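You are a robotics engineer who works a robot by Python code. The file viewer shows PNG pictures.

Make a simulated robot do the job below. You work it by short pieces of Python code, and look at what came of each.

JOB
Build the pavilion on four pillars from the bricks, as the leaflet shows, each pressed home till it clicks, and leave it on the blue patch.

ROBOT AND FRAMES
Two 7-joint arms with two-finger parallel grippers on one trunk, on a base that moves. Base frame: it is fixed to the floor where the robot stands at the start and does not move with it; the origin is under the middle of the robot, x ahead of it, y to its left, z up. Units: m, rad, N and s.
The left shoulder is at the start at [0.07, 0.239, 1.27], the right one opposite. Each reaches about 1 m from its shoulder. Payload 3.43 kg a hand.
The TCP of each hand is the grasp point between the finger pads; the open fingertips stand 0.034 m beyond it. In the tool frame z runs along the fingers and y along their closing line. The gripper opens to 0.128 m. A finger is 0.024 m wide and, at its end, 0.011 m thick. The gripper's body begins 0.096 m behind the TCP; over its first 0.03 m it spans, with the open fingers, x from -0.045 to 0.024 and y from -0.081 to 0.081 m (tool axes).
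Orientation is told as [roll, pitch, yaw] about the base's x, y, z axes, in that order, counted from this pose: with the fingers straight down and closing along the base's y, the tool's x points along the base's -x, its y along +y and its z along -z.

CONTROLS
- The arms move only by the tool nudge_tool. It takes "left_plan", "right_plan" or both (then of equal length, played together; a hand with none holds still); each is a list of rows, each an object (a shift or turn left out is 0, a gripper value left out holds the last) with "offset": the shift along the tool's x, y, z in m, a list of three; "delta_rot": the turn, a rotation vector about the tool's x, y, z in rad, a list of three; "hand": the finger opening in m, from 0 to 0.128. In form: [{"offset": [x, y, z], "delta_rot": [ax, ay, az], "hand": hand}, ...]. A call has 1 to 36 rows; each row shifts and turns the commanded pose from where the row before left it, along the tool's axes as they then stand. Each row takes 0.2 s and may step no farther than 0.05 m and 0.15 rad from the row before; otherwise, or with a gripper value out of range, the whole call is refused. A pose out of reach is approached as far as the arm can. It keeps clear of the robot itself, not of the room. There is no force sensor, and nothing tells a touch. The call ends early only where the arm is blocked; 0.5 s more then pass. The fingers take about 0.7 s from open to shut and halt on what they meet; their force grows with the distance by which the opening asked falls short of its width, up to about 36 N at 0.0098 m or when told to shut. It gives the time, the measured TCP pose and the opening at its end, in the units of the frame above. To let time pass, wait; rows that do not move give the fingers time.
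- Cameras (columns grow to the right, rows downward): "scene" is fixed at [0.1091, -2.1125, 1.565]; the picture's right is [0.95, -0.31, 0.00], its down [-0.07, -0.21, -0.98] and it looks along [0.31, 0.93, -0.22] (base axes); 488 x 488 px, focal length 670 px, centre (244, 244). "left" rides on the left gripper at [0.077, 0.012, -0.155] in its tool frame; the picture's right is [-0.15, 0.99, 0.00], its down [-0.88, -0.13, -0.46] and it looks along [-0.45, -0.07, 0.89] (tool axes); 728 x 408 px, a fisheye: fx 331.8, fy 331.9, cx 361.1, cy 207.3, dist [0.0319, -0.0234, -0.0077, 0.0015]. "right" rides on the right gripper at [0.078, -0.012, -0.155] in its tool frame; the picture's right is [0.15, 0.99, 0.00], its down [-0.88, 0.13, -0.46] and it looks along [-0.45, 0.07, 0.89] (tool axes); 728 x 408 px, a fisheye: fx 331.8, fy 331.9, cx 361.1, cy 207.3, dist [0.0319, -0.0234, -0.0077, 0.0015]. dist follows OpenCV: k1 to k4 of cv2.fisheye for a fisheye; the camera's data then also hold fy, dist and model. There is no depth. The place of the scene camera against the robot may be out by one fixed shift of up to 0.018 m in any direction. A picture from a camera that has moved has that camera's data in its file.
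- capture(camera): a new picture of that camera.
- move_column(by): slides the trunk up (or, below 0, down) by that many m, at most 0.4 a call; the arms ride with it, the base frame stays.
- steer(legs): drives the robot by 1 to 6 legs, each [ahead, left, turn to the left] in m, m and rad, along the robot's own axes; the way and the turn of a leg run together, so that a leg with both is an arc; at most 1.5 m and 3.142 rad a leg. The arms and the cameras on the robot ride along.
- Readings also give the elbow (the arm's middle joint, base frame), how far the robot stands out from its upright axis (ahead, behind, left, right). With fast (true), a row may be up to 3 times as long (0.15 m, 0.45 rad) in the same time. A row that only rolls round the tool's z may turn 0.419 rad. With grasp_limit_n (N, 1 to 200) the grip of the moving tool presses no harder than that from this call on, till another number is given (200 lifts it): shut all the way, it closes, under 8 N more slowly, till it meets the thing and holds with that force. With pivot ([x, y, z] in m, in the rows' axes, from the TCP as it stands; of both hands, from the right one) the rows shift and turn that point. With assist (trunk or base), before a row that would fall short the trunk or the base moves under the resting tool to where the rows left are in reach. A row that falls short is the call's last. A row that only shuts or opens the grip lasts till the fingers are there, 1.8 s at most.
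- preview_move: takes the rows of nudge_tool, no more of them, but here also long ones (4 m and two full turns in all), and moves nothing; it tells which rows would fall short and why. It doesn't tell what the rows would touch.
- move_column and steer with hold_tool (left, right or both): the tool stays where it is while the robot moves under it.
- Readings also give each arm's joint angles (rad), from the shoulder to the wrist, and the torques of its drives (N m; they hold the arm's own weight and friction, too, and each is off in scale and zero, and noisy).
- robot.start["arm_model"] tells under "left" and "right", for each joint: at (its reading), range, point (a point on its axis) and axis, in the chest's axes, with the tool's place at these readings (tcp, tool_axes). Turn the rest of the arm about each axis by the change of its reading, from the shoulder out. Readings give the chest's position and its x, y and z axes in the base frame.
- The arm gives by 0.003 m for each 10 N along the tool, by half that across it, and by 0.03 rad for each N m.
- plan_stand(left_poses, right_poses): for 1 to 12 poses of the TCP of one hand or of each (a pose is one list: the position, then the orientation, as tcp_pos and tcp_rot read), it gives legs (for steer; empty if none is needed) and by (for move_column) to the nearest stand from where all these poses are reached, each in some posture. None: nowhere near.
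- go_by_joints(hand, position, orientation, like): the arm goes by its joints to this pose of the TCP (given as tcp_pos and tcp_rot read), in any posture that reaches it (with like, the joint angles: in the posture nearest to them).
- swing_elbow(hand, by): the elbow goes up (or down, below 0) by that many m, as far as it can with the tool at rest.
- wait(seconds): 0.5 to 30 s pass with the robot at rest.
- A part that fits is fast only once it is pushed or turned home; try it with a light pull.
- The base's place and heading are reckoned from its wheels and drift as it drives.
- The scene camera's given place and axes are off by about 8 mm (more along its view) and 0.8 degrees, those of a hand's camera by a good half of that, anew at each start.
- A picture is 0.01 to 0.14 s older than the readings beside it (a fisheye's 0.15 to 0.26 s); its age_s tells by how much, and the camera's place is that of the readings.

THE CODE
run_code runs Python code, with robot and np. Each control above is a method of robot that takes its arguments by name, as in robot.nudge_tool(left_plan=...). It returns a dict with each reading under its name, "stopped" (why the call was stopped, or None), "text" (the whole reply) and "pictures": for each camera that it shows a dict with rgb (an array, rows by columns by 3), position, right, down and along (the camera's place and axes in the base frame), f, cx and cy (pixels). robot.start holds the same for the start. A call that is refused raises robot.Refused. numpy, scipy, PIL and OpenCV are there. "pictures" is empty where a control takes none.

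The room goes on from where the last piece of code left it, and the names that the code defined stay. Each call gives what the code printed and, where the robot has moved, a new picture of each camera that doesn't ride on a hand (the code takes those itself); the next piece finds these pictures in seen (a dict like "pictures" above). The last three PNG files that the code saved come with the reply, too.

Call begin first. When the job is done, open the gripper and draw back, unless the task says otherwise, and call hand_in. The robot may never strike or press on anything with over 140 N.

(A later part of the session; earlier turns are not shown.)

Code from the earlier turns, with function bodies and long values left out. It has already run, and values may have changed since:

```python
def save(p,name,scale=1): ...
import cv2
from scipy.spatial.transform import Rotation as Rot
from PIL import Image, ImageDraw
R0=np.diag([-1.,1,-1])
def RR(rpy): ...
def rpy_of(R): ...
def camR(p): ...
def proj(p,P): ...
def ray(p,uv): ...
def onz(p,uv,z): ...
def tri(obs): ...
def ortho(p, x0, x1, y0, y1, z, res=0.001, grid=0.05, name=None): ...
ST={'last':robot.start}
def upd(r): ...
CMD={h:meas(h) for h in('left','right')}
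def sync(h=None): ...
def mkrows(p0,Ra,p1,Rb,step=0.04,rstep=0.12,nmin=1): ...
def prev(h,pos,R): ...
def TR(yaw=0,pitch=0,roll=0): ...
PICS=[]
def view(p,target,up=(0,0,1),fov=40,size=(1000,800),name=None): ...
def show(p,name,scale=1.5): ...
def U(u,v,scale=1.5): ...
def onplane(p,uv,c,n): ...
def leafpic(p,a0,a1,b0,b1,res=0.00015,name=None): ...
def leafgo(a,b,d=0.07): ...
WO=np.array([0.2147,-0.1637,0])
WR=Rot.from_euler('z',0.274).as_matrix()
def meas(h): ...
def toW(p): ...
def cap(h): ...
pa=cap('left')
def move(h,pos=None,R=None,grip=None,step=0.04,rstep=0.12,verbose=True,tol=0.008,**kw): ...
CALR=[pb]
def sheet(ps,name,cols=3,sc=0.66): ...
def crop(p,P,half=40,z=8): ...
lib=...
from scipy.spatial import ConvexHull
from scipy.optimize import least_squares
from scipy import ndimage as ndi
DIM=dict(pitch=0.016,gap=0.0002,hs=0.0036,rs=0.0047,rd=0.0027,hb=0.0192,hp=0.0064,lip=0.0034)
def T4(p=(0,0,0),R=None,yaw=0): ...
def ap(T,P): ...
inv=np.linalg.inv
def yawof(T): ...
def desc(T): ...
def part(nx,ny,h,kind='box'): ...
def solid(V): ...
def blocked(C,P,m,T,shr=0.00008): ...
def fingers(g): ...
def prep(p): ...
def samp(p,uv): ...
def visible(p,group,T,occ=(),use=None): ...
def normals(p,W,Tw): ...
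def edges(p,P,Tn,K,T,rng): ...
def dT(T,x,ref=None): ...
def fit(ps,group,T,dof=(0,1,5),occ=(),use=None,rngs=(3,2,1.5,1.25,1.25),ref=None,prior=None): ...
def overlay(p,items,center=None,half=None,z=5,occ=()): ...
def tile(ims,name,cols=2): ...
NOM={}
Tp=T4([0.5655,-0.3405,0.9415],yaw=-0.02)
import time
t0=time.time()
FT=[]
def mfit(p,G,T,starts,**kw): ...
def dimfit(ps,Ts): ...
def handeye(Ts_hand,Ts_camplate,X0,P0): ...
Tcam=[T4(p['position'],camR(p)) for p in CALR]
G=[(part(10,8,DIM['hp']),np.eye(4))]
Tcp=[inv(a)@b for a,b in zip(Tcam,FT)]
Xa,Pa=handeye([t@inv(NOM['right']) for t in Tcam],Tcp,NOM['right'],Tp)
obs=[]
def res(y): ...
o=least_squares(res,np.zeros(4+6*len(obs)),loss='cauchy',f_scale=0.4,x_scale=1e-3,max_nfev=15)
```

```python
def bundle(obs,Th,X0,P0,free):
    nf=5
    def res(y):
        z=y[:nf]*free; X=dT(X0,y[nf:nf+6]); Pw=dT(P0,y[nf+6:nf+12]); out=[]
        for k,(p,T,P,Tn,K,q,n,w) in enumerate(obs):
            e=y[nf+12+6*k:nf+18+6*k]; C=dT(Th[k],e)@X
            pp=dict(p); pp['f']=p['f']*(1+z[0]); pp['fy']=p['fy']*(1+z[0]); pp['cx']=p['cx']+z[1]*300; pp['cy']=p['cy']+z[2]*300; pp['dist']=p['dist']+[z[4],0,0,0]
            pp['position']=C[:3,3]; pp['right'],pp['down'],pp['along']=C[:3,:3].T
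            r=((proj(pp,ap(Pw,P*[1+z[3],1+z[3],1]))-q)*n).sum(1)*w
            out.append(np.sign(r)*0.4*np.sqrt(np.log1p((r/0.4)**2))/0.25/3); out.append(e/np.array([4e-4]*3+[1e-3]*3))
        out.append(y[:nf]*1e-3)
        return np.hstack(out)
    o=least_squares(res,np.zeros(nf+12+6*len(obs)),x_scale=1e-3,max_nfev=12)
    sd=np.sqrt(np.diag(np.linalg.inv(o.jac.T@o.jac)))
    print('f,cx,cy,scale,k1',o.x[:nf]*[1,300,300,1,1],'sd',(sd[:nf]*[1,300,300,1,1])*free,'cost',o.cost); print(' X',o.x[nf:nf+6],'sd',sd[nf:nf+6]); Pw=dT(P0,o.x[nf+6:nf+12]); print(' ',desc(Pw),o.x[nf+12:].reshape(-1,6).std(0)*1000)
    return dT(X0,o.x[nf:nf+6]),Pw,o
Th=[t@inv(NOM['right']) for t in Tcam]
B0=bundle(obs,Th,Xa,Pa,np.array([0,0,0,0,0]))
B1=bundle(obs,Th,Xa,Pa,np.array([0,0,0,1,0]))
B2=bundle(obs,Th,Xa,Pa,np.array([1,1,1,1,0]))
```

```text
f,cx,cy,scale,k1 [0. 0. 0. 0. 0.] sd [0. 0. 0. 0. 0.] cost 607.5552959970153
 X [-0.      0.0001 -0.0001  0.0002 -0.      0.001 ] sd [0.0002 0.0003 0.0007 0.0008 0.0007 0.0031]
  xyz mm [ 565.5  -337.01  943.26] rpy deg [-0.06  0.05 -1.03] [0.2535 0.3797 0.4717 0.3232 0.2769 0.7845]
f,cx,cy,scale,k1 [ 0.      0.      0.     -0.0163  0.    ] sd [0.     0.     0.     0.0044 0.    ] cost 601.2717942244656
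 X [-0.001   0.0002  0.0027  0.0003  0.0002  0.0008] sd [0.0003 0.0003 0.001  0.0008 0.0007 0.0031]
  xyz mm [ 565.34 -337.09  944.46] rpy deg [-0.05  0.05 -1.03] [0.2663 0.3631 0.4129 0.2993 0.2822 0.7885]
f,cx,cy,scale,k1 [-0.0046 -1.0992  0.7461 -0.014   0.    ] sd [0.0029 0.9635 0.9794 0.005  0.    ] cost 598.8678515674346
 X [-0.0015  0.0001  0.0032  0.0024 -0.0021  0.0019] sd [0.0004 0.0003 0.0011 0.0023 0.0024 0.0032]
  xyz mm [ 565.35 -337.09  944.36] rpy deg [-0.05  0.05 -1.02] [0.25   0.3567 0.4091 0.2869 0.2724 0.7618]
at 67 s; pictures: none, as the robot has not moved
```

```python
XC={'right':B0[0]}
def setcam(p):
    h=p['hand']
    if 'Trep' not in p: p['Trep']=T4(p['position'],camR(p))
    p['Ttool']=p['Trep']@inv(NOM[h]); C=p['Ttool']@XC[h]
    p['position']=C[:3,3]; p['right'],p['down'],p['along']=C[:3,:3].T
    return p
def cap(h):
    r=robot.capture(camera=h); p=toW(r['pictures'][h]); p['hand']=h
    if h!='scene':
        p['tcp']=meas(h); p['q']=ST['last'][h+'_joint angles']; p['grip']=ST['last'][h+'_grip_width']
        if h in XC: setcam(p)
    PICS.append(p)
    if len(PICS)>150: PICS.pop(0)
    return p
for p in CALR: setcam(p)
Tp=B0[1]
for pos,ypr in [([0.58,-0.345,1.22],(0,0,0)),([0.58,-0.345,1.15],(0,0,0)),([0.47,-0.34,1.10],(0,0,0)),([0.52,-0.22,1.12],(0,0,0)),([0.57,-0.46,1.08],(0,0,0)),([0.64,-0.34,1.10],(0,0.2,0)),([0.58,-0.34,1.0],(0,0,0))]:
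    move('right',pos,TR(*ypr)); upd(robot.wait(seconds=0.5)); CALR.append(cap('right'))
def getobs(ps,Tp):
    obs=[]
    for p in ps:
        T,i=fit(p,G,Tp,dof=range(6),rngs=(3,2,1.5,1.25,1.25)); print(desc(T),i)
        P,Tn,K=visible(p,G,T); q,n,w=edges(p,P,Tn,K,T,1.25); obs.append((p,T,P,Tn,K,q,n,w))
    return obs
obs=getobs(CALR,Tp); Th=[p['Ttool'] for p in CALR]
B0=bundle(obs,Th,XC['right'],Tp,np.array([0,0,0,0,0]))
B1=bundle(obs,Th,XC['right'],Tp,np.array([0,0,0,1,0]))
B2=bundle(obs,Th,XC['right'],Tp,np.array([1,1,1,1,0]))
```

```text
right at [ 0.581  -0.3453  1.221 ] err mm [ 1.  -0.3  1. ] rot err [ 0.001 -0.003  0.   ] grip 0.1281 t 70.1
right at [ 0.5801 -0.3438  1.1503] err mm [0.1 1.2 0.3] rot err [ 0.001 -0.002 -0.001] grip 0.1281 t 71.6
right at [ 0.4707 -0.3405  1.0997] err mm [ 0.7 -0.5 -0.3] rot err [ 0.001 -0.005 -0.001] grip 0.1281 t 73.5
right at [ 0.5203 -0.2189  1.1208] err mm [0.3 1.1 0.8] rot err [ 0.001 -0.002 -0.001] grip 0.1281 t 75.9
right at [ 0.5706 -0.4621  1.0792] err mm [ 0.6 -2.1 -0.8] rot err [ 0.002 -0.002 -0.001] grip 0.1281 t 78.6
right at [ 0.6403 -0.3408  1.1009] err mm [ 0.3 -0.8  0.9] rot err [ 0.004 -0.002 -0.004] grip 0.1281 t 80.5
right at [ 0.5804 -0.3417  0.9985] err mm [ 0.4 -1.7 -1.5] rot err [ 0.003  0.001 -0.003] grip 0.1281 t 82.2
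xyz mm [ 565.1  -337.    943.17] rpy deg [ 0.02  0.11 -1.06] {'n': 1485, 'good': 0.97, 'med': 0.16}
xyz mm [ 565.62 -336.89  942.88] rpy deg [-0.31 -0.05 -1.01] {'n': 1530, 'good': 0.92, 'med': 0.2}
xyz mm [ 565.89 -337.23  943.29] rpy deg [-0.02  0.03 -0.98] {'n': 1470, 'good': 0.95, 'med': 0.17}
xyz mm [ 565.4  -337.79  943.91] rpy deg [-0.13  0.07 -1.11] {'n': 1590, 'good': 0.93, 'med': 0.18}
xyz mm [ 565.52 -336.57  942.87] rpy deg [-0.37 -0.09 -1.04] {'n': 1528, 'good': 0.95, 'med': 0.19}
xyz mm [ 565.07 -336.69  942.17] rpy deg [ 0.02  0.   -0.98] {'n': 1387, 'good': 0.98, 'med': 0.15}
xyz mm [ 565.75 -336.83  943.12] rpy deg [ 0.01  0.12 -1.06] {'n': 1394, 'good': 0.97, 'med': 0.17}
xyz mm [ 565.86 -337.08  943.63] rpy deg [ 0.07  0.01 -1.12] {'n': 1405, 'good': 0.97, 'med': 0.16}
xyz mm [ 565.39 -336.38  944.18] rpy deg [-0.02 -0.03 -1.01] {'n': 1443, 'good': 0.98, 'med': 0.16}
xyz mm [ 565.27 -337.6   943.46] rpy deg [-0.03  0.09 -0.92] {'n': 1459, 'good': 0.97, 'med': 0.17}
xyz mm [ 565.7  -336.98  943.15] rpy deg [-0.16  0.13 -1.05] {'n': 1458, 'good': 0.98, 'med': 0.16}
xyz mm [ 567.06 -337.7   941.88] rpy deg [ 0.04 -0.19 -1.05] {'n': 1530, 'good': 0.67, 'med': 0.25}
xyz mm [ 565.54 -336.63  943.12] rpy deg [-0.06  0.09 -1.05] {'n': 1530, 'good': 0.79, 'med': 0.21}
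xyz mm [ 565.56 -336.5   943.2 ] rpy deg [-0.05  0.17 -1.05] {'n': 1603, 'good': 0.79, 'med': 0.21}
xyz mm [ 565.69 -335.85  943.26] rpy deg [ 0.63  0.57 -1.06] {'n': 1395, 'good': 0.74, 'med': 0.27}
xyz mm [ 565.22 -336.63  943.08] rpy deg [-0.18  0.13 -0.96] {'n': 1354, 'good': 0.94, 'med': 0.17}
xyz mm [ 564.02 -336.87  943.07] rpy deg [-0.25  0.16 -1.1 ] {'n': 1459, 'good': 0.94, 'med': 0.18}
xyz mm [ 564.96 -336.29  943.02] rpy deg [-0.06  0.07 -1.03] {'n': 1480, 'good': 0.98, 'med': 0.17}
f,cx,cy,scale,k1 [0. 0. 0. 0. 0.] sd [0. 0. 0. 0. 0.] cost 1056.6803172839666
 X [-0.0001  0.0001 -0.0008  0.0002  0.0004  0.0023] sd [0.0002 0.0002 0.0007 0.0007 0.0006 0.0017]
  xyz mm [ 565.45 -336.97  943.85] rpy deg [-0.06  0.08 -1.17] [0.4391 0.3846 0.4222 0.4758 0.5354 0.6668]
f,cx,cy,scale,k1 [ 0.      0.      0.     -0.0049  0.    ] sd [0.     0.     0.     0.0014 0.    ] cost 1050.4826440813567
 X [-0.0004  0.0001  0.0003  0.0003  0.0005  0.0024] sd [0.0002 0.0002 0.0007 0.0007 0.0006 0.0017]
  xyz mm [ 565.4  -337.01  944.12] rpy deg [-0.06  0.07 -1.17] [0.404  0.4086 0.3748 0.5141 0.5469 0.6667]
f,cx,cy,scale,k1 [-0.0046 -0.7016 -0.9372 -0.0021 -0.    ] sd [0.0017 0.7365 0.6982 0.0017 0.    ] cost 1046.6941741432947
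 X [-0.0006  0.0001  0.0009  0.0022  0.0022  0.003 ] sd [0.0003 0.0003 0.0007 0.0019 0.0018 0.0019]
  xyz mm [ 565.41 -337.01  944.08] rpy deg [-0.04  0.07 -1.17] [0.3912 0.3849 0.3873 0.425  0.5197 0.6722]
at 83 s; pictures: scene
```

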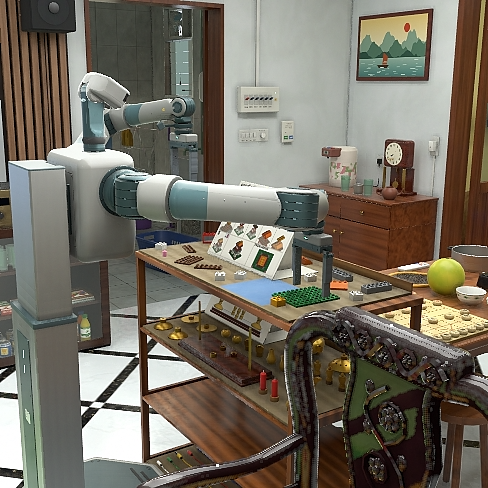

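```python
XC['right']=B0[0]; Tp=B0[1]; ZT=Tp[2,3]; Tp=T4(Tp[:3,3],yaw=yawof(Tp))
def grip(h,w,**kw):
    r=upd(robot.nudge_tool(**{h+'_plan':[{'hand':float(w)}]},**kw)); return r[h+'_grip_width']
move('right',[0.54,-0.235,1.02],TR(0),grip=0.0)
move('right',[0.54,-0.235,0.985],TR(0))
def vtool(p,G,Tw,**kw):
    T,i=fit(p,G,Tw,dof=range(6),rngs=(3,2,1.5,1.25),**kw); return Tw@inv(T)@p['Ttool'],i
for z in np.arange(0.984,0.9725,-0.001):
    r=move('right',[0.54,-0.235,z],TR(0),verbose=False); p=cap('right'); V,i=vtool(p,G,Tp)
    print(round(z,4),'tcp',p['tcp'][0],'cam',p['Ttool'][:3,3],'vis',V[:3,3],i['good'],r['right_joint torques'],r['t'])
    if p['Ttool'][2,3]-z>0.003: break
show(p,'r.png',2)
move('right',[0.54,-0.235,1.02],TR(0))
```

```text
right at [ 0.5415 -0.2361  1.0209] err mm [ 1.5 -1.1  0.9] rot err [ 0.001  0.003 -0.005] grip 0.0 t 83.9
right at [ 0.5424 -0.2356  0.9858] err mm [ 2.4 -0.6  0.8] rot err [ 0.003  0.003 -0.005] grip 0.0 t 84.9
0.984 tcp [ 0.541  -0.2358  0.9841] cam [ 0.5403 -0.2356  0.9838] vis [ 0.541  -0.2355  0.9858] 0.93 [18.04, 1.81, 9.6, 1.08, 0.09, 0.06, 0.01] 85.3
0.983 tcp [ 0.5409 -0.2361  0.9837] cam [ 0.5408 -0.2369  0.9831] vis [ 0.5404 -0.2357  0.9843] 0.94 [18.24, 1.84, 9.84, 1.06, 0.21, 0.07, -0.02] 86.0
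0.982 tcp [ 0.5409 -0.2361  0.9836] cam [ 0.5408 -0.2369  0.983 ] vis [ 0.5403 -0.2357  0.9841] 0.94 [18.23, 2.0, 9.43, 1.01, 0.1, 0.04, 0.06] 86.3
0.981 tcp [ 0.5403 -0.2359  0.9819] cam [ 0.5401 -0.2361  0.9806] vis [ 0.5399 -0.2358  0.9828] 0.95 [17.97, 1.73, 9.73, 0.89, 0.07, 0.03, 0.03] 86.9
0.98 tcp [ 0.541  -0.2359  0.9791] cam [ 0.5394 -0.2364  0.9798] vis [ 0.5397 -0.2359  0.9815] 0.95 [17.88, 0.83, 9.45, 0.84, 0.08, 0.03, 0.04] 87.5
0.979 tcp [ 0.5411 -0.2358  0.9789] cam [ 0.5395 -0.2362  0.9796] vis [ 0.5398 -0.2353  0.9807] 0.96 [17.95, 1.78, 9.73, 1.58, 0.08, 0.04, 0.02] 87.7
0.978 tcp [ 0.5402 -0.2363  0.979 ] cam [ 0.54   -0.2353  0.9788] vis [ 0.5397 -0.2352  0.9802] 0.96 [18.25, 2.11, 9.43, 1.38, 0.1, 0.04, 0.05] 88.0
0.977 tcp [ 0.5406 -0.2353  0.979 ] cam [ 0.5406 -0.2354  0.9776] vis [ 0.5393 -0.2353  0.9794] 0.96 [18.08, 2.41, 9.71, 1.44, 0.11, 0.04, 0.02] 88.3
0.976 tcp [ 0.5395 -0.2358  0.9778] cam [ 0.5389 -0.2348  0.9773] vis [ 0.5389 -0.2354  0.9785] 0.95 [16.93, 1.94, 8.81, 1.34, 0.24, 0.02, 0.06] 88.8
0.975 tcp [ 0.5395 -0.2358  0.9778] cam [ 0.539  -0.2348  0.9773] vis [ 0.5389 -0.2355  0.9784] 0.95 [16.16, 0.39, 8.12, 0.14, -0.31, -0.2, -0.04] 89.3
0.974 tcp [ 0.5396 -0.2357  0.9778] cam [ 0.539  -0.2347  0.9773] vis [ 0.5389 -0.2354  0.9784] 0.96 [15.84, 1.88, 7.76, 0.37, -0.83, -0.32, -0.04] 89.7
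right at [ 0.5406 -0.2366  1.0205] err mm [ 0.6 -1.6  0.5] rot err [ 0.002  0.003 -0.006] grip 0.0 t 90.7
at 91 s; pictures: scene, r.png
```

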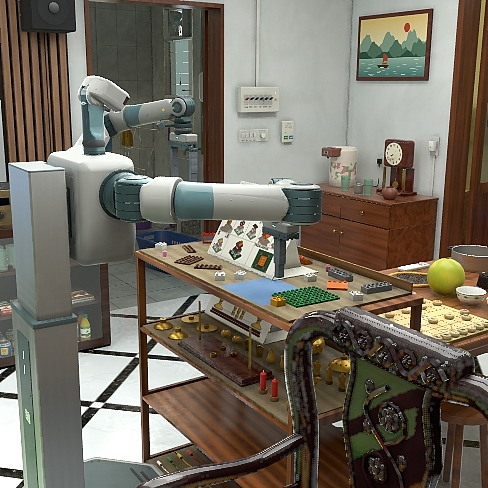

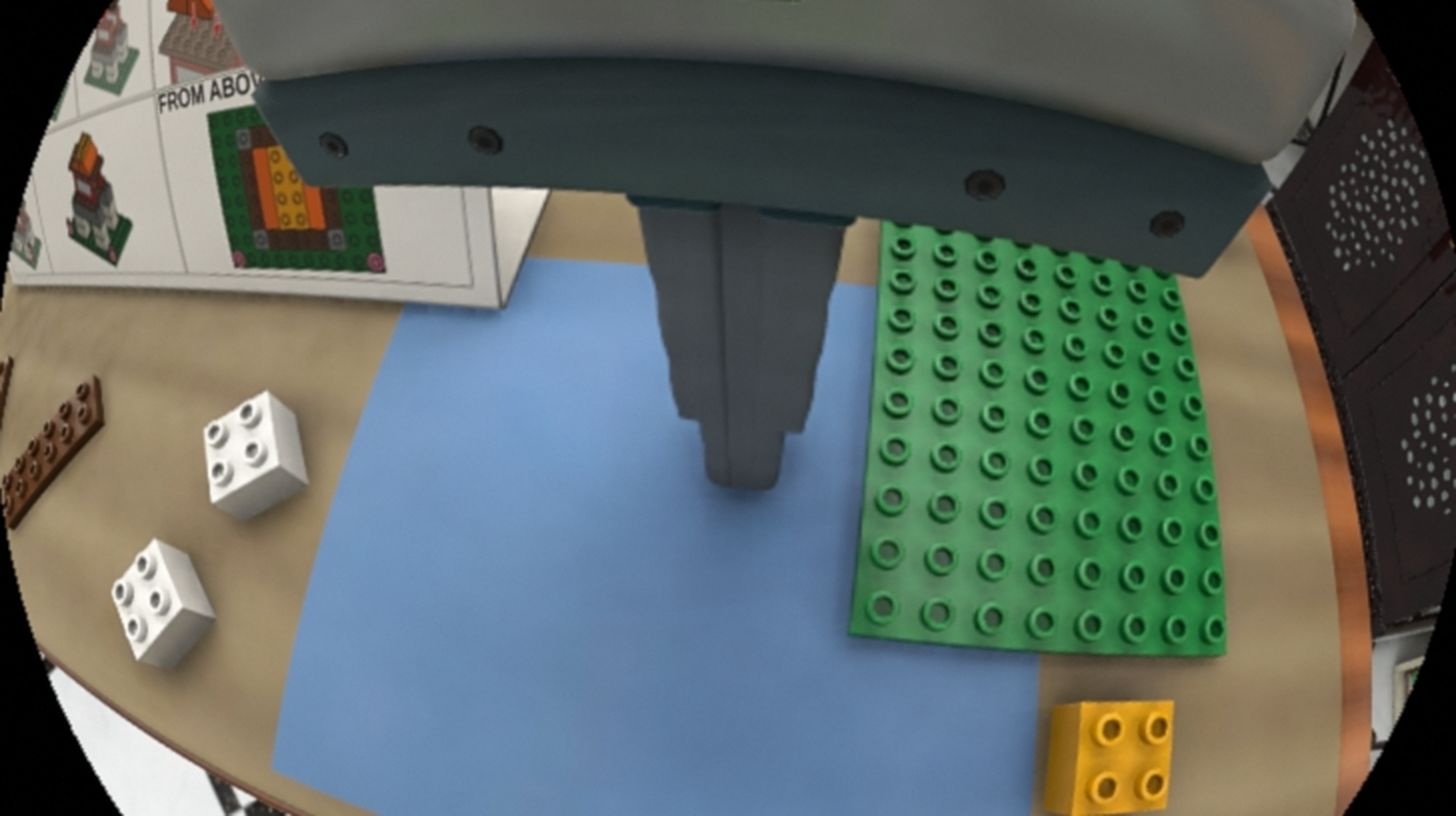

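```python
lib2=r'''
M={'b22':part(2,2,DIM['hb']),'b62':part(6,2,DIM['hb']),'p26':part(2,6,DIM['hp']),'win':part(4,1,2*DIM['hb']),'p64':part(6,4,DIM['hp']),
   'slope':part(2,4,DIM['hb'],'slope'),'p24':part(2,4,DIM['hp']),'round':part(1,1,DIM['hb'],'round'),'base':part(10,8,DIM['hp'])}
SYM={'b22':np.pi/2,'round':0.01,'slope':2*np.pi}
I4=np.eye(4)
def tensor(p):
    if 'S' not in p:
        f=p['rgb'].astype(np.float32); gx=ndi.gaussian_filter(f,(0.9,0.9,0),order=(0,1,0)); gy=ndi.gaussian_filter(f,(0.9,0.9,0),order=(1,0,0))
        p['S']=np.stack([(gx*gx).sum(-1),(gx*gy).sum(-1),(gy*gy).sum(-1)],-1)
    return p['S']
def locate(p,kind,xy,yaw=None,rad=0.016,z=None,occ=(),dyaw=0.15):
    z=ZT if z is None else z
    g=[(M[kind],I4)]; S=tensor(p); c=[]
    yaws=np.arange(0,SYM.get(kind,np.pi),0.06) if yaw is None else yaw+np.arange(-dyaw,dyaw+1e-6,0.05)
    d=np.stack(np.meshgrid(*[np.arange(-rad,rad+1e-6,0.001)]*2),-1).reshape(-1,2)
    for a in yaws:
        T=T4([xy[0],xy[1],z],yaw=a); P,Tn,K=visible(p,g,T,occ)
        if len(P)<20: continue
        P,Tn=P[::2],Tn[::2]; W=ap(T,P); uv,n,L=normals(p,W,Tn@T[:3,:3].T)
        Jx=(proj(p,W+[1e-3,0,0])-uv)*1e3; Jy=(proj(p,W+[0,1e-3,0])-uv)*1e3
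        q=np.round(uv+d[:,0,None,None]*Jx+d[:,1,None,None]*Jy).astype(int)
        s=S[np.clip(q[...,1],0,407),np.clip(q[...,0],0,727)]
        e=np.sqrt(np.maximum(s[...,0]*n[:,0]**2+2*s[...,1]*n[:,0]*n[:,1]+s[...,2]*n[:,1]**2,0))
        sc=np.sqrt(np.minimum(e,30)).mean(1); j=sc.argmax(); c.append((sc[j],a,d[j]))
    c.sort(key=lambda t:-t[0]); best=None
    for sc,a,dd in c[:3]:
        T,i=fit(p,g,T4([xy[0]+dd[0],xy[1]+dd[1],z],yaw=a),dof=(0,1) if kind=='round' else (0,1,5),occ=occ,rngs=(2.5,2,1.5,1.25))
        if best is None or i['good']>best[1]['good']: best=(T,i)
    return best
'''
open('lib2.py','w').write(lib2); exec(lib2)
print('tip check',proj(p,ap(p['Ttool'],[[0.012,0,0.034],[0.012,-0.011,0.034],[0.012,0.011,0.034]])),U(742,488,2))
PT={}
def loc(name,kind,p,xy,**kw):
    T,i=locate(p,kind,xy,**kw); PT[name]=(kind,T); print(name,desc(T),i); return overlay(p,[([(M[kind],I4)],T,(255,0,255))],z=4)
pfar=setcam([q for q in PICS if q['hand']=='right' and abs(q['tcp'][0][0]-0.7206)<0.002][0])
ims=[loc('w1','b22',p,(0.50,-0.07)),loc('w2','b22',p,(0.435,-0.05)),loc('yb','b22',p,(0.455,-0.355)),loc('w3','b22',pfar,(0.685,-0.2)),loc('w4','b22',pfar,(0.68,-0.43)),
 loc('g1','b62',pfar,(0.785,-0.235)),loc('g2','b62',pfar,(0.79,-0.40)),loc('s1','slope',pfar,(0.70,-0.32)),loc('s2','slope',pfar,(0.80,-0.02))]
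tile(ims,'a.png',3)
ortho(pa,0.55,0.92,-0.25,0.52,0.96,res=0.0006,name='b.png')
```

```text
tip check [[357.4887 162.4147]
 [339.4996 160.0362]
 [375.3683 164.858 ]] [356.25 163.25]
Traceback (most recent call last):
  File "code22", line 37, in <module>
    pfar=setcam([q for q in PICS if q['hand']=='right' and abs(q['tcp'][0][0]-0.7206)<0.002][0])
                                    ~^^^^^^^^
KeyError: 'hand'
at 91 s; pictures: none, as the robot has not moved
```

```python
pfar=setcam([q for q in PICS if q.get('hand')=='right' and abs(q['tcp'][0][0]-0.7206)<0.002][0])
ims=[loc('w1','b22',p,(0.50,-0.07)),loc('w2','b22',p,(0.435,-0.05)),loc('yb','b22',p,(0.455,-0.355)),loc('w3','b22',pfar,(0.685,-0.2)),loc('w4','b22',pfar,(0.68,-0.43)),
 loc('g1','b62',pfar,(0.785,-0.235)),loc('g2','b62',pfar,(0.79,-0.40)),loc('s1','slope',pfar,(0.70,-0.32)),loc('s2','slope',pfar,(0.80,-0.02))]
tile(ims,'a.png',3)
ortho(pa,0.55,0.92,-0.25,0.52,0.96,res=0.0006,name='b.png')
```

```text
w1 xyz mm [506.78 -64.41 943.85] rpy deg [ 0.    0.   36.94] {'n': 249, 'good': 0.92, 'med': 0.17}
w2 xyz mm [443.69 -39.96 943.85] rpy deg [ 0.    0.   54.58] {'n': 248, 'good': 0.9, 'med': 0.16}
yb xyz mm [ 453.9  -350.03  943.85] rpy deg [ 0.    0.   -0.71] {'n': 169, 'good': 0.9, 'med': 0.18}
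w3 xyz mm [ 685.74 -200.59  943.85] rpy deg [ 0.    0.   75.01] {'n': 279, 'good': 0.74, 'med': 0.29}
w4 xyz mm [ 680.63 -427.71  943.85] rpy deg [ 0.    0.   70.55] {'n': 279, 'good': 0.87, 'med': 0.2}
g1 xyz mm [ 788.04 -231.54  943.85] rpy deg [ 0.    0.   85.84] {'n': 567, 'good': 0.78, 'med': 0.22}
g2 xyz mm [ 790.91 -398.04  943.85] rpy deg [  0.    0.  174.7] {'n': 565, 'good': 0.63, 'med': 0.26}
s1 xyz mm [ 703.17 -315.49  943.85] rpy deg [   0.      0.   -131.02] {'n': 413, 'good': 0.88, 'med': 0.18}
s2 xyz mm [808.77  -8.95 943.85] rpy deg [ 0.    0.   -6.72] {'n': 410, 'good': 0.74, 'med': 0.33}
at 91 s; pictures: a.png, b.png
```

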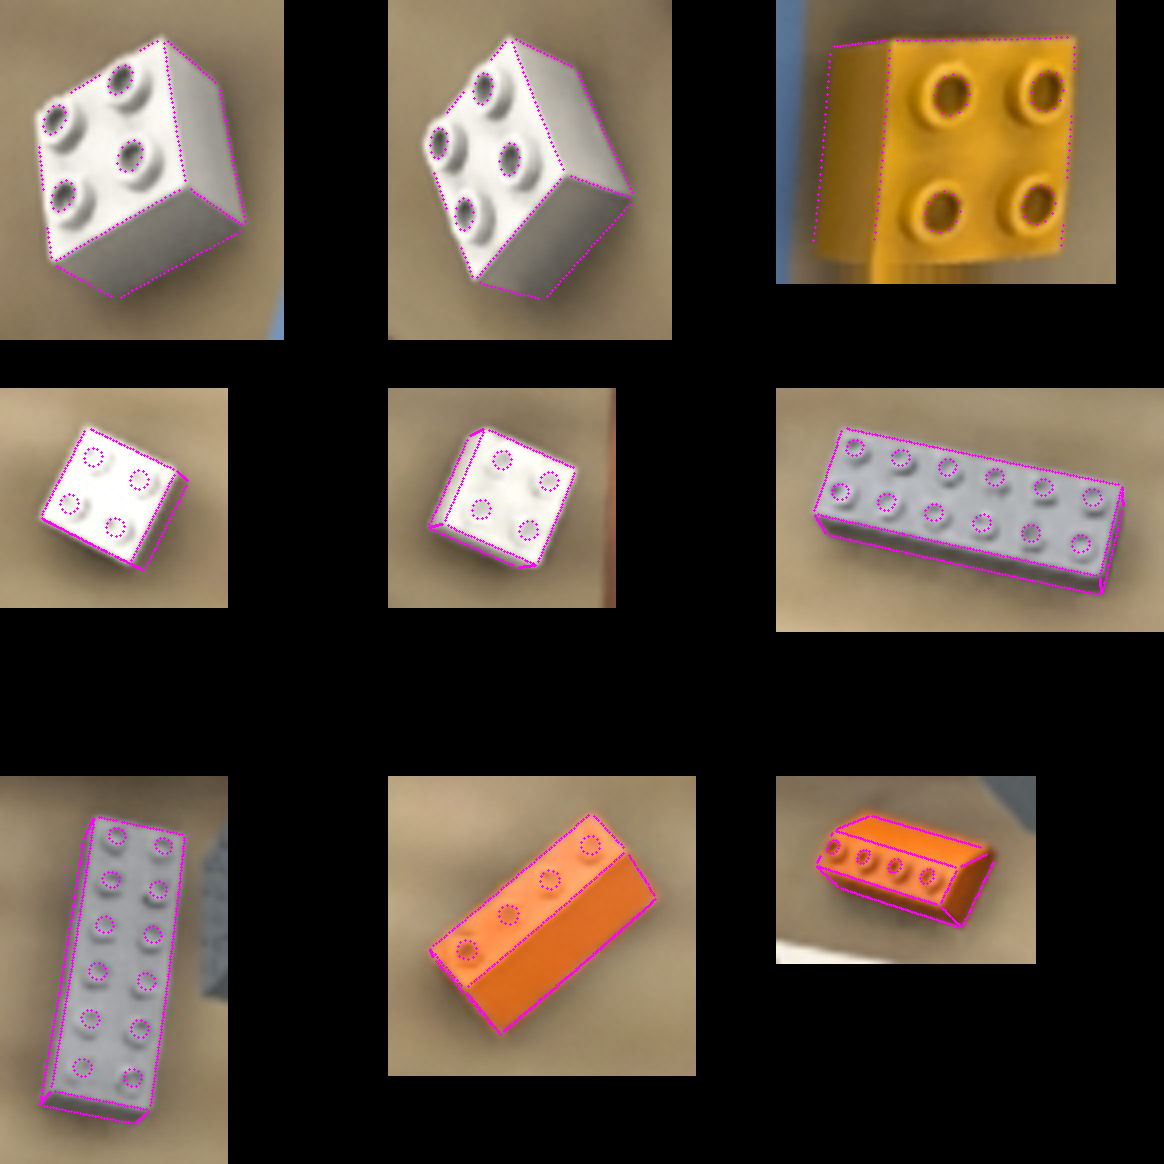

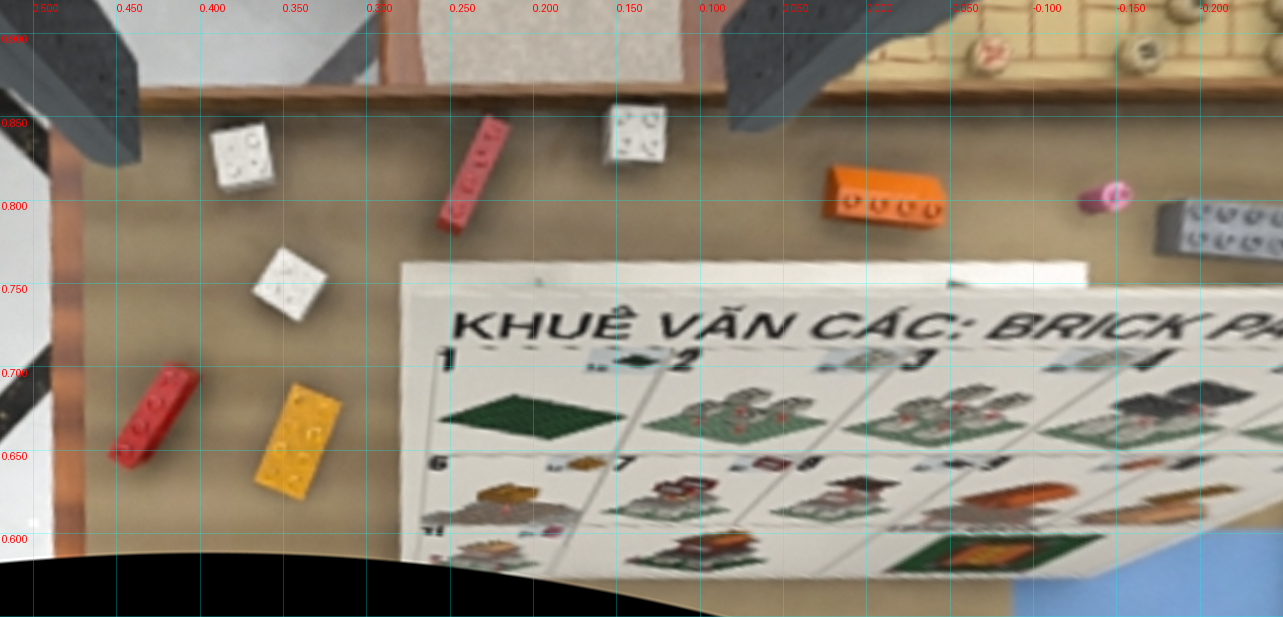

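```python
lib3=r'''
TIP=0.034
def tool(h): return T4(CMD[h][0],CMD[h][1])
def settle(h,n=2):
    return upd(robot.nudge_tool(**{h+'_plan':[{'offset':[0,0,0]}]*n}))
def shift(h,dp,drv=(0,0,0),wait=2,**kw):
    """small move in work axes, then rest"""
    p0,Ra=CMD[h]; p1=p0+np.array(dp); Rb=Rot.from_rotvec(drv).as_matrix()@Ra
    rows=mkrows(p0,Ra,p1,Rb,kw.pop('step',0.01),0.05)+[{'offset':[0,0,0]}]*wait
    r=upd(robot.nudge_tool(**{h+'_plan':rows},**kw)); CMD[h]=(p1,Rb)
    if r['stopped']: print('STOPPED',r['stopped'],r['text']); raise RuntimeError('stopped')
    return r
def go(h,pos=None,R=None,**kw):
    kw.setdefault('verbose',False); r=move(h,pos,R,**kw); settle(h); return r
def perr(Tnow,Twant):
    return Twant[:3,3]-Tnow[:3,3],Rot.from_matrix(Twant[:3,:3]@Tnow[:3,:3].T).as_rotvec()
def setyaw(name,near):
    """re-express the part's pose by its symmetry so that its yaw is nearest to near"""
    k,T=PT[name]; s=SYM.get(k,np.pi); y=yawof(T)
    y=near if k=='round' else y+np.round((near-y)/s)*s
    PT[name]=(k,T4(T[:3,3],yaw=y)); return y
HOLD={}
def hover(h,name,near,width,up=0.05,tip=0.007,pitch=0,dyaw=0,off=(0,0),rad=0.008):
    y=setyaw(name,near); k,T=PT[name]
    Gr=T4([off[0],off[1],tip+0.012*abs(np.sin(pitch))],TR(dyaw,pitch))@T4([0,0,-TIP])
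    HOLD[h]=dict(name=name,kind=k,Gr=Gr,width=width); W=T@Gr
    go(h,W[:3,3]+[0,0,up],W[:3,:3],grip=width); p=cap(h)
    N,i=locate(p,k,T[:2,3],yaw=y,rad=rad,z=T[2,3],dyaw=0 if k=='round' else 0.15); PT[name]=(k,N); print(name,desc(N),i)
    return p,overlay(p,[([(M[k],I4)],N,(255,0,255))],z=4,half=(90,60))
def refit(h,p):
    H=HOLD[h]; k,T=PT[H['name']]
    N,i=fit(p,[(M[k],I4)],T,dof=(0,1) if k=='round' else (0,1,5)); PT[H['name']]=(k,N); return N,i
def descend(h,ups=(0.025,0.005,0,0)):
    H=HOLD[h]
    for up in ups:
        W=PT[H['name']][1]@H['Gr']; W[2,3]+=up
        if up==ups[0] and up>0: go(h,W[:3,3],W[:3,:3],step=0.02)
        else:
            if up==ups[0]: p=cap(h)
            dp,dr=perr(p['Ttool'],W); shift(h,dp,dr)
        p=cap(h); N,i=refit(h,p); W=N@H['Gr']; dp,dr=perr(p['Ttool'],W); print('  up',up,'err mm',np.round(dp*1000,1),np.round(np.degrees(dr),1),i)
    return p
def inhand(h,p,prior=(0.003,0.001,0.0007,0.01,0.02,0.01),occ=()):
    H=HOLD[h]; k=H['kind']; g=[(M[k],I4)]
    T,i=fit(p,g,p['Ttool']@H['H'],dof=(0,1,2,3,4) if k=='round' else range(6),ref=p['Ttool'][:3,:3],prior=prior,occ=occ,rngs=(2.5,2,1.5,1.25,1.25))
    return inv(p['Ttool'])@T,i
def hdesc(Hh): return 'xyz mm %s rot deg %s'%(np.round(Hh[:3,3]*1000,2),np.round(np.degrees(Rot.from_matrix(R0@Hh[:3,:3]).as_euler('xyz')),2))
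def close(h,lift=0.03,**kw):
    H=HOLD[h]; k=H['kind']; grip(h,0,**kw); w=settle(h)[h+'_grip_width']; p=cap(h); N,i=refit(h,p); H['H']=inv(p['Ttool'])@N; print('  shut',w,hdesc(H['H']),i)
    shift(h,[0,0,lift]); p=cap(h); H['H'],i=inhand(h,p); H['pic']=p; print('  lifted',p['grip'],hdesc(H['H']),i)
    return p,overlay(p,[([(M[k],I4)],p['Ttool']@H['H'],(255,0,255))],z=5,half=(90,60))
'''
open('lib3.py','w').write(lib3); exec(lib3)
go('right',[0.62,-0.40,1.05],TR(-0.3))
p,im=hover('right','w4',0,0.055); tile([im],'a.png',1); show(p,'r.png')
```

```text
w4 xyz mm [ 683.25 -427.89  943.85] rpy deg [  0.     0.   -19.27] {'n': 235, 'good': 0.95, 'med': 0.19}
at 95 s; pictures: scene, a.png, r.png
```

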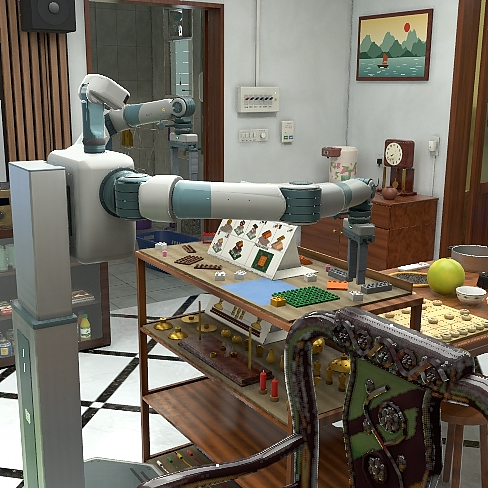

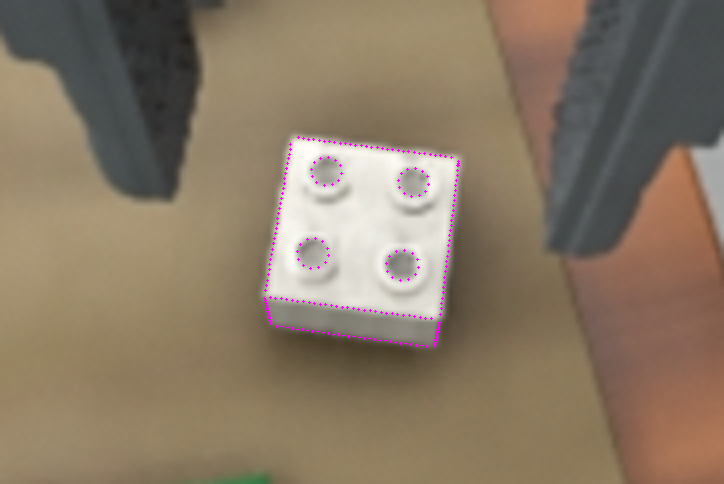

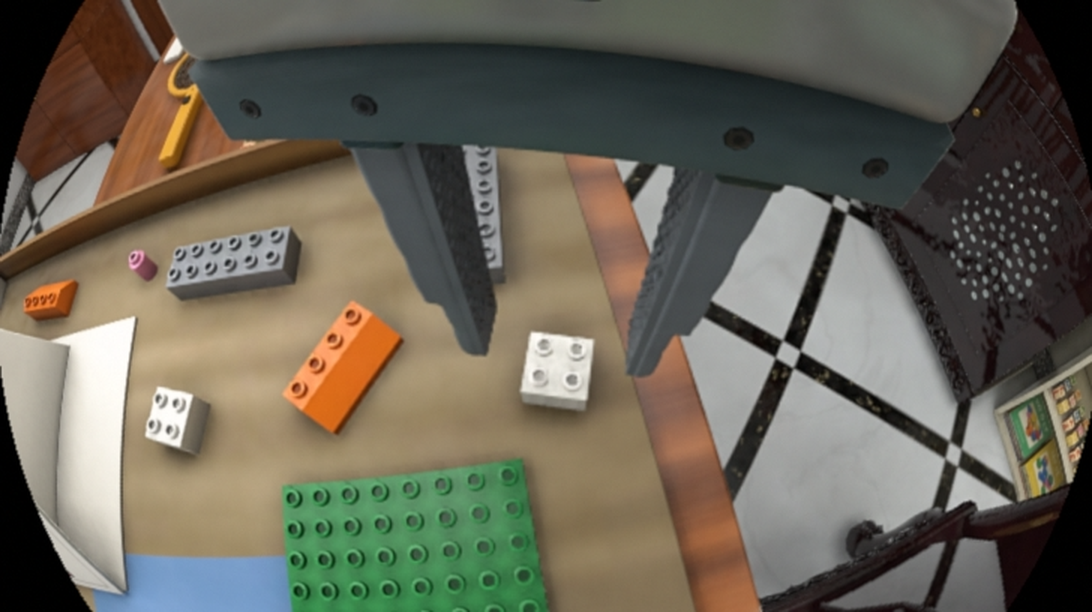

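```python
p=descend('right'); p,im=close('right'); tile([im],'a.png',1)
```

```text
up 0.025 err mm [ -1.    0.8 -25.2] [-0.1  0.   0.3] {'n': 234, 'good': 0.97, 'med': 0.18}
  up 0.005 err mm [-0.6  0.  -3.9] [-0.1  0.2  0.2] {'n': 233, 'good': 0.84, 'med': 0.34}
  up 0 err mm [ 1.  -0.3 -1.4] [ 0.3 -0.2 -0.3] {'n': 230, 'good': 0.97, 'med': 0.2}
  up 0 err mm [0.  0.  1.7] [-0.3 -0.  -0.3] {'n': 230, 'good': 0.96, 'med': 0.23}
  shut 0.0305 xyz mm [ 0.18 -0.18 39.09] rot deg [-0.26 -0.16  0.3 ] {'n': 170, 'good': 0.94, 'med': 0.22}
  lifted 0.0305 xyz mm [ 0.1  -0.21 39.24] rot deg [-0.27 -0.25  0.25] {'n': 171, 'good': 0.84, 'med': 0.19}
at 101 s; pictures: scene, a.png
```

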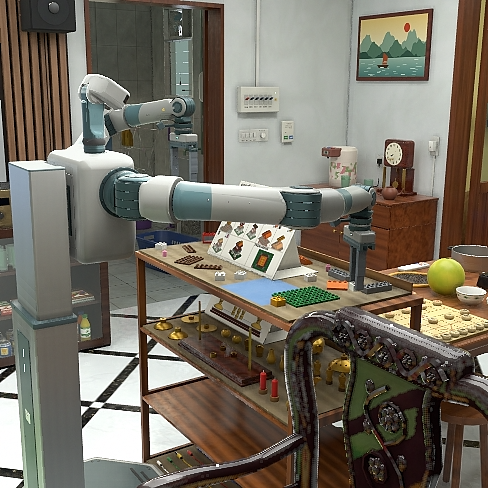

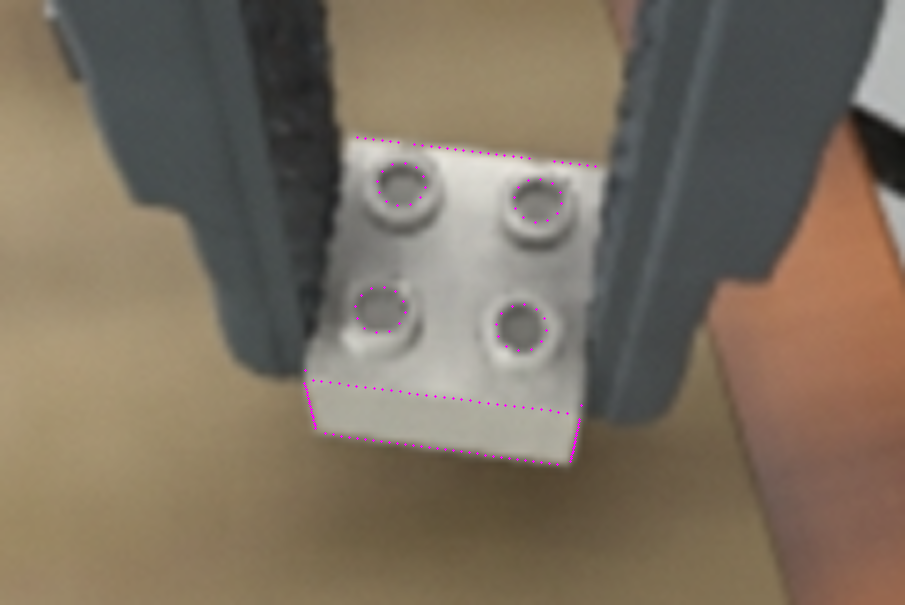

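```python
lib4=r'''
def look(h,held=True,rngs=(3,2,1.5,1.25),wide=False):
    p=cap(h); H=HOLD.get(h); occ=[(M[H['kind']],p['Ttool']@H['H'])] if held else []
    if wide: rngs=(5,4,3,2,1.5,1.25)
    T,i=fit(p,SG,BS['T'],dof=range(6),occ=occ,rngs=rngs); p['TS']=T; p['info']=i
    if i['good']>0.55: BS['T']=T4([T[0,3],T[1,3],ZT],yaw=yawof(T))
    return p
def state(h,p,Tt):
    """held part relative to its target, in the target's axes"""
    E=inv(p['TS']@Tt)@p['Ttool']@HOLD[h]['H']; return E
def edesc(E): return 'd mm %s deg %s'%(np.round(E[:3,3]*1000,2),np.round(np.degrees(Rot.from_matrix(E[:3,:3]).as_rotvec()),2))
def correct(h,p,Tt,up,gain=0.7,gz=None,gr=0.6,**kw):
    W=p['TS']@Tt@T4([0,0,up]); cur=p['Ttool']@HOLD[h]['H']
    if HOLD[h]['kind']=='round': W=W@T4(yaw=yawof(inv(W)@cur))
    dp,dr=perr(cur,W); dr=dr*gr; dp=dp*[gain,gain,gain if gz is None else gz]
    dp=dp+np.cross(dr,p['Ttool'][:3,3]-cur[:3,3]); return shift(h,dp,dr,**kw)
def servo(h,Tt,up,n=8,tol=0.0003,tolz=0.0008,tolr=0.006,p=None):
    for it in range(n+1):
        if p is None or it: p=look(h)
        E=state(h,p,Tt); e=E[:3,3]-[0,0,up]; rv=Rot.from_matrix(E[:3,:3]).as_rotvec()
        if HOLD[h]['kind']=='round': rv[2]=0
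        print('  servo',up,edesc(E),p['info'])
        if p['info']['good']<0.5: raise RuntimeError('bad fit')
        if (np.abs(e[:2]).max()<tol and abs(e[2])<tolz and np.abs(rv).max()<tolr) or it==n: break
        correct(h,p,Tt,up,gain=0.7,gz=0.85 if abs(e[2])>0.002 else 0.6)
    return p
def both(h,p,half=(130,90),z=4):
    H=HOLD[h]; T=p['Ttool']@H['H']
    return overlay(p,[([(M[H['kind']],I4)],T,(255,0,255)),(SG,p['TS'],(255,255,0))],center=T[:3,3],half=half,z=z)
def above(h,Tt,up):
    W=BS['T']@Tt@T4([0,0,up])@inv(HOLD[h]['H']); return W
'''
open('lib4.py','w').write(lib4); exec(lib4)
SG=[(M['base'],I4)]; BS={'T':Tp.copy()}
HP,HB=DIM['hp'],DIM['hb']
Tt=T4([0.032,-0.032,HP])
shift('right',[0,0,0.02])
W=above('right',Tt,0.025); go('right',W[:3,3],W[:3,:3])
p=look('right'); print(inhand('right',p)[1],hdesc(inhand('right',p)[0]))
p=servo('right',Tt,0.0075,p=p); tile([both('right',p)],'a.png',1)
```

```text
{'n': 170, 'good': 0.88, 'med': 0.18} xyz mm [ 0.04 -0.17 39.32] rot deg [-0.32 -0.11  0.19]
  servo 0.0075 d mm [ 0.34 -0.35 23.74] deg [ 0.21  0.12 -0.22] {'n': 1109, 'good': 0.98, 'med': 0.15}
  servo 0.0075 d mm [ 0.34 -0.52 12.22] deg [-0.04 -0.13 -0.19] {'n': 1080, 'good': 0.97, 'med': 0.16}
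  servo 0.0075 d mm [-0.51 -2.27 11.25] deg [0.44 0.92 0.91] {'n': 1062, 'good': 0.29, 'med': 0.39}
Traceback (most recent call last):
  File "code26", line 41, in <module>
    p=servo('right',Tt,0.0075,p=p); tile([both('right',p)],'a.png',1)
RuntimeError: bad fit
at 106 s; pictures: scene
```

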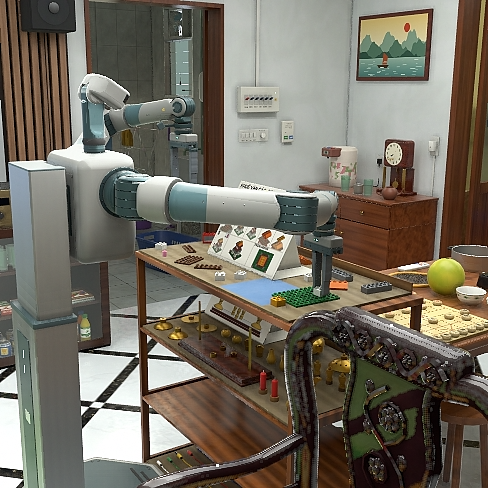

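```python
p=PICS[-1]; im1=both('right',p)
def look(h,held=True,p=None,need=0.75):
    p=cap(h) if p is None else p
    H=HOLD.get(h); occ=[(M[H['kind']],p['Ttool']@H['H'])] if held else []
    best=None
    for d in [(0,0),(1,0),(-1,0),(0,1),(0,-1),(1,1),(-1,-1),(1,-1),(-1,1)]:
        T=dT(BS['T'],np.array([d[0]*0.0025,d[1]*0.0025,0,0,0,0]))
        T,i=fit(p,SG,T,dof=(0,1,5),occ=occ,rngs=(4,3))
        T,i=fit(p,SG,T,dof=range(6),occ=occ,rngs=(2.5,1.5,1.25))
        if best is None or i['good']>best[1]['good']: best=(T,i)
        if i['good']>need: break
    T,i=best; p['TS']=T; p['info']=i
    if i['good']>0.55: BS['T']=T4([T[0,3],T[1,3],ZT],yaw=yawof(T))
    return p
for q in PICS[-3:]: print(q['tcp'][0],q['Ttool'][:3,3],q['age_s'],desc(q['TS']))
look('right',p=p); print(desc(p['TS']),p['info'],edesc(state('right',p,Tt)))
p=look('right'); print(desc(p['TS']),p['info'],edesc(state('right',p,Tt)))
tile([im1,both('right',p)],'a.png',1)
```

```text
[ 0.5982 -0.3711  1.014 ] [ 0.5977 -0.3702  1.0127] 0.225 xyz mm [ 565.61 -337.26  943.27] rpy deg [-0.14  0.07 -1.19]
[ 0.5994 -0.3703  1.0006] [ 0.5983 -0.3693  1.0004] 0.228 xyz mm [ 566.71 -336.24  942.38] rpy deg [-0.15 -0.2  -1.27]
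[ 0.5976 -0.3689  0.9972] [ 0.5968 -0.3705  0.9967] 0.248 xyz mm [ 566.68 -335.58  938.77] rpy deg [-0.59 -1.22 -1.75]
xyz mm [ 564.58 -338.42  943.92] rpy deg [-0.06 -0.04 -1.14] {'n': 1055, 'good': 0.97, 'med': 0.17} d mm [0.8  0.45 7.05] deg [-0.1  -0.24  0.3 ]
xyz mm [ 564.58 -338.41  943.91] rpy deg [-0.05 -0.05 -1.14] {'n': 1055, 'good': 0.98, 'med': 0.17} d mm [0.8  0.44 7.07] deg [-0.11 -0.23  0.3 ]
at 106 s; pictures: a.png
```

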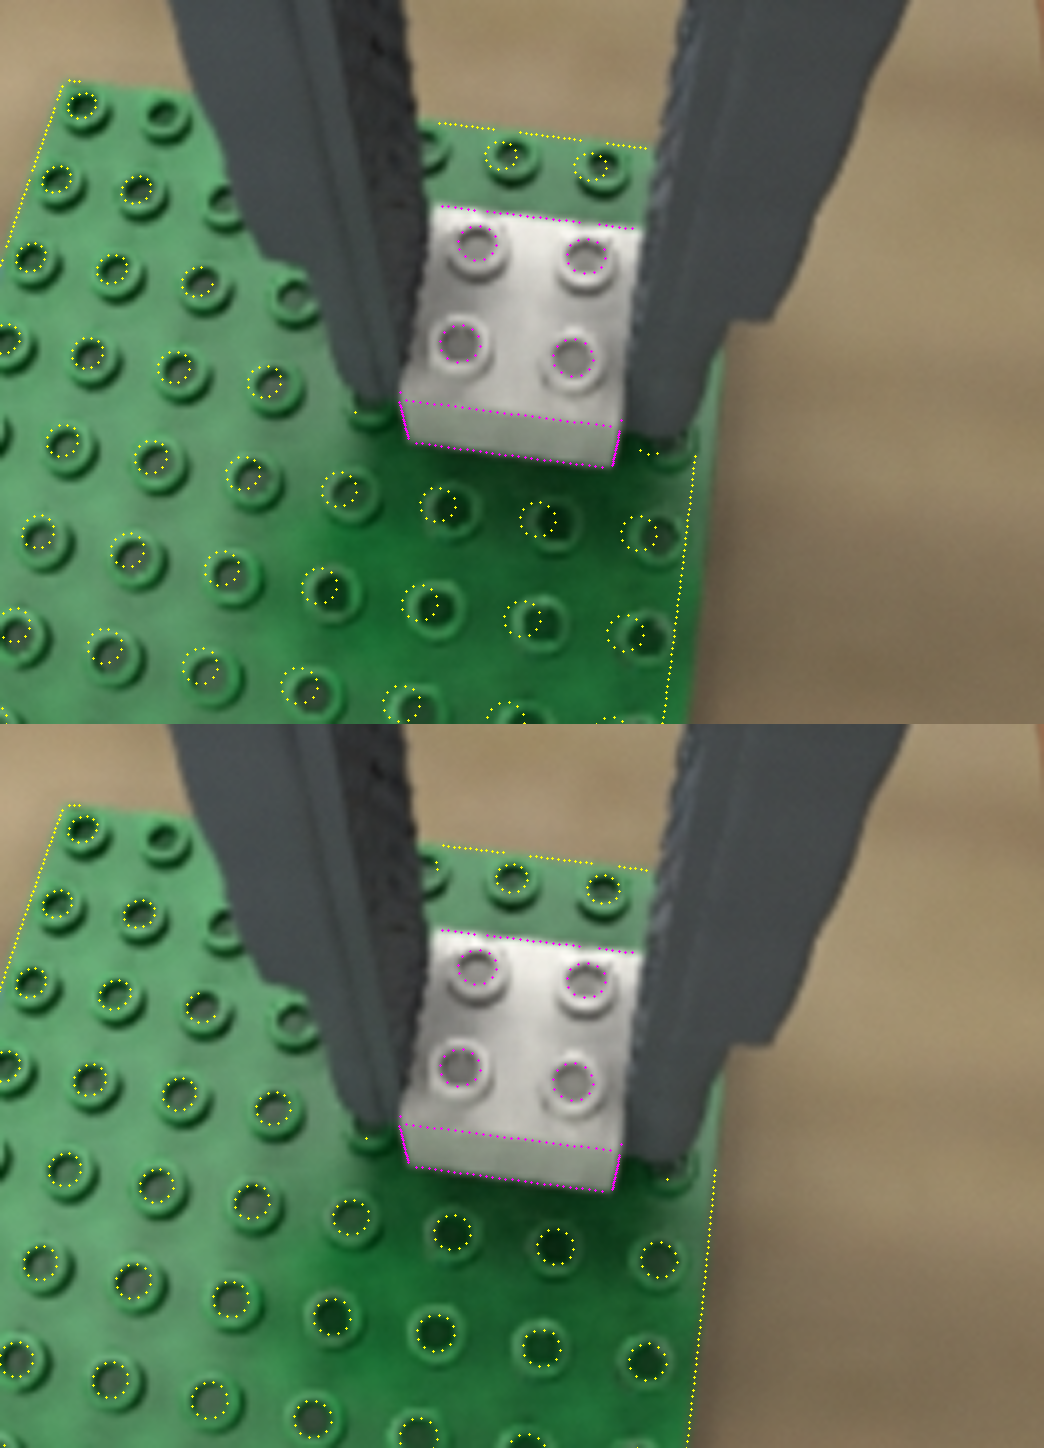

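```python
AM=robot.start['arm_model']
def fk(h,q):
    m=AM[h]; T=np.eye(4); pts=[];ax=[]
    for j in range(7):
        a=np.array(m['axis'][j]); a/=np.linalg.norm(a); c=np.array(m['point'][j]); pts.append(ap(T,c)); ax.append(T[:3,:3]@a)
        R=Rot.from_rotvec(a*(q[j]-m['at'][j])).as_matrix(); T=T@T4(c-R@c,R)
    A=np.array(m['tool_axes']).T; u,_,vt=np.linalg.svd(A)
    return T@T4(m['tcp'],u@vt),np.array(pts),np.array(ax)
def chest():
    r=ST['last']; u,_,vt=np.linalg.svd(np.array(r['chest axes']).T); return T4(WR.T@(np.array(r['chest position'])-WO),WR.T@u@vt)
def jac(h):
    T,pts,ax=fk(h,ST['last'][h+'_joint angles']); C=chest()[:3,:3]
    return np.vstack([C@np.cross(ax,T[:3,3]-pts).T,C@ax.T])
def tq(h): return np.array(ST['last'][h+'_joint torques'])
def force(h,t0):
    J=jac(h); w=1/np.array([1,1,.6,.6,.2,.2,.1]); A=np.vstack([J.T*w[:,None],np.diag([0,0,0,1,1,1])/0.3+np.diag([1,1,0,0,0,0])/8])
    return -np.linalg.lstsq(A,np.r_[(tq(h)-t0)*w,np.zeros(6)],rcond=None)[0][:3]
print((chest()@fk('right',ST['last']['right_joint angles'])[0])[:3,3],meas('right')[0])
p=servo('right',Tt,0.006,p=p,tol=0.00025)
t0=tq('right'); z0=CMD['right'][0][2]-state('right',p,Tt)[2,3]
for k in range(8):
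    E=state('right',p,Tt); d=-p['TS'][:3,:3]@np.r_[E[:2,3]*0.6,0]
    shift('right',np.r_[d[:2],-0.001]); p=look('right'); E=state('right',p,Tt)
    print('cmd',round((CMD['right'][0][2]-z0)*1000,1),edesc(E),'F',np.round(force('right',t0),1),p['info']['good'])
print(hdesc(inhand('right',p)[0])); tile([both('right',p)],'a.png',1)
```

```text
[ 0.5928 -0.3695  0.9994] [ 0.5976 -0.3689  0.9972]
  servo 0.006 d mm [0.8  0.44 7.07] deg [-0.11 -0.23  0.3 ] {'n': 1055, 'good': 0.98, 'med': 0.17}
  servo 0.006 d mm [-0.46  0.02  6.16] deg [-0.15 -0.24  0.26] {'n': 1056, 'good': 0.98, 'med': 0.15}
  servo 0.006 d mm [-0.89 -0.45  5.87] deg [ 0.06  0.09 -0.22] {'n': 1054, 'good': 0.98, 'med': 0.16}
  servo 0.006 d mm [-0.05 -0.58  5.73] deg [ 0.18  0.35 -0.17] {'n': 1049, 'good': 0.97, 'med': 0.15}
  servo 0.006 d mm [ 0.45 -0.36  5.64] deg [-0.1  -0.09 -0.18] {'n': 1051, 'good': 0.99, 'med': 0.17}
  servo 0.006 d mm [-0.2   0.32  6.58] deg [-0.06 -0.09 -0.19] {'n': 1058, 'good': 0.97, 'med': 0.15}
  servo 0.006 d mm [0.07 0.74 6.56] deg [-0.09  0.01  0.29] {'n': 1058, 'good': 0.96, 'med': 0.17}
  servo 0.006 d mm [-0.31  0.08  6.52] deg [-0.07  0.04  0.33] {'n': 1058, 'good': 0.97, 'med': 0.16}
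  servo 0.006 d mm [ 0.21 -0.79  5.54] deg [ 0.31 -0.19 -0.14] {'n': 1044, 'good': 0.98, 'med': 0.15}
cmd 4.5 d mm [-0.23 -0.1   5.41] deg [ 0.33 -0.21 -0.17] F [-0.8 -0.5  1. ] 0.97
cmd 3.5 d mm [-0.18 -0.13  4.51] deg [ 0.33 -0.18 -0.19] F [-0.3 -0.4  0.4] 0.98
cmd 2.5 d mm [-0.18 -0.13  4.26] deg [ 0.33 -0.22 -0.13] F [-0.7 -1.1  2.2] 0.98
cmd 1.5 d mm [-0.17 -0.12  3.94] deg [ 0.25 -0.23 -0.09] F [-0.7 -1.7  3.9] 0.98
cmd 0.5 d mm [-0.17 -0.12  3.74] deg [ 0.24 -0.22 -0.09] F [-1.2 -2.2  6.2] 0.98
cmd -0.5 d mm [-0.16 -0.12  3.74] deg [ 0.21 -0.19 -0.09] F [-1.3 -2.6  6.1] 0.97
cmd -1.5 d mm [-0.15 -0.1   3.53] deg [ 0.19 -0.23 -0.09] F [-1.7 -2.7  8. ] 0.98
cmd -2.5 d mm [-0.16 -0.1   2.47] deg [ 0.22 -0.22 -0.07] F [-1.9 -3.   9.6] 0.98
xyz mm [ 0.08 -0.19 39.26] rot deg [-0.31 -0.17  0.22]
at 117 s; pictures: scene, a.png
```

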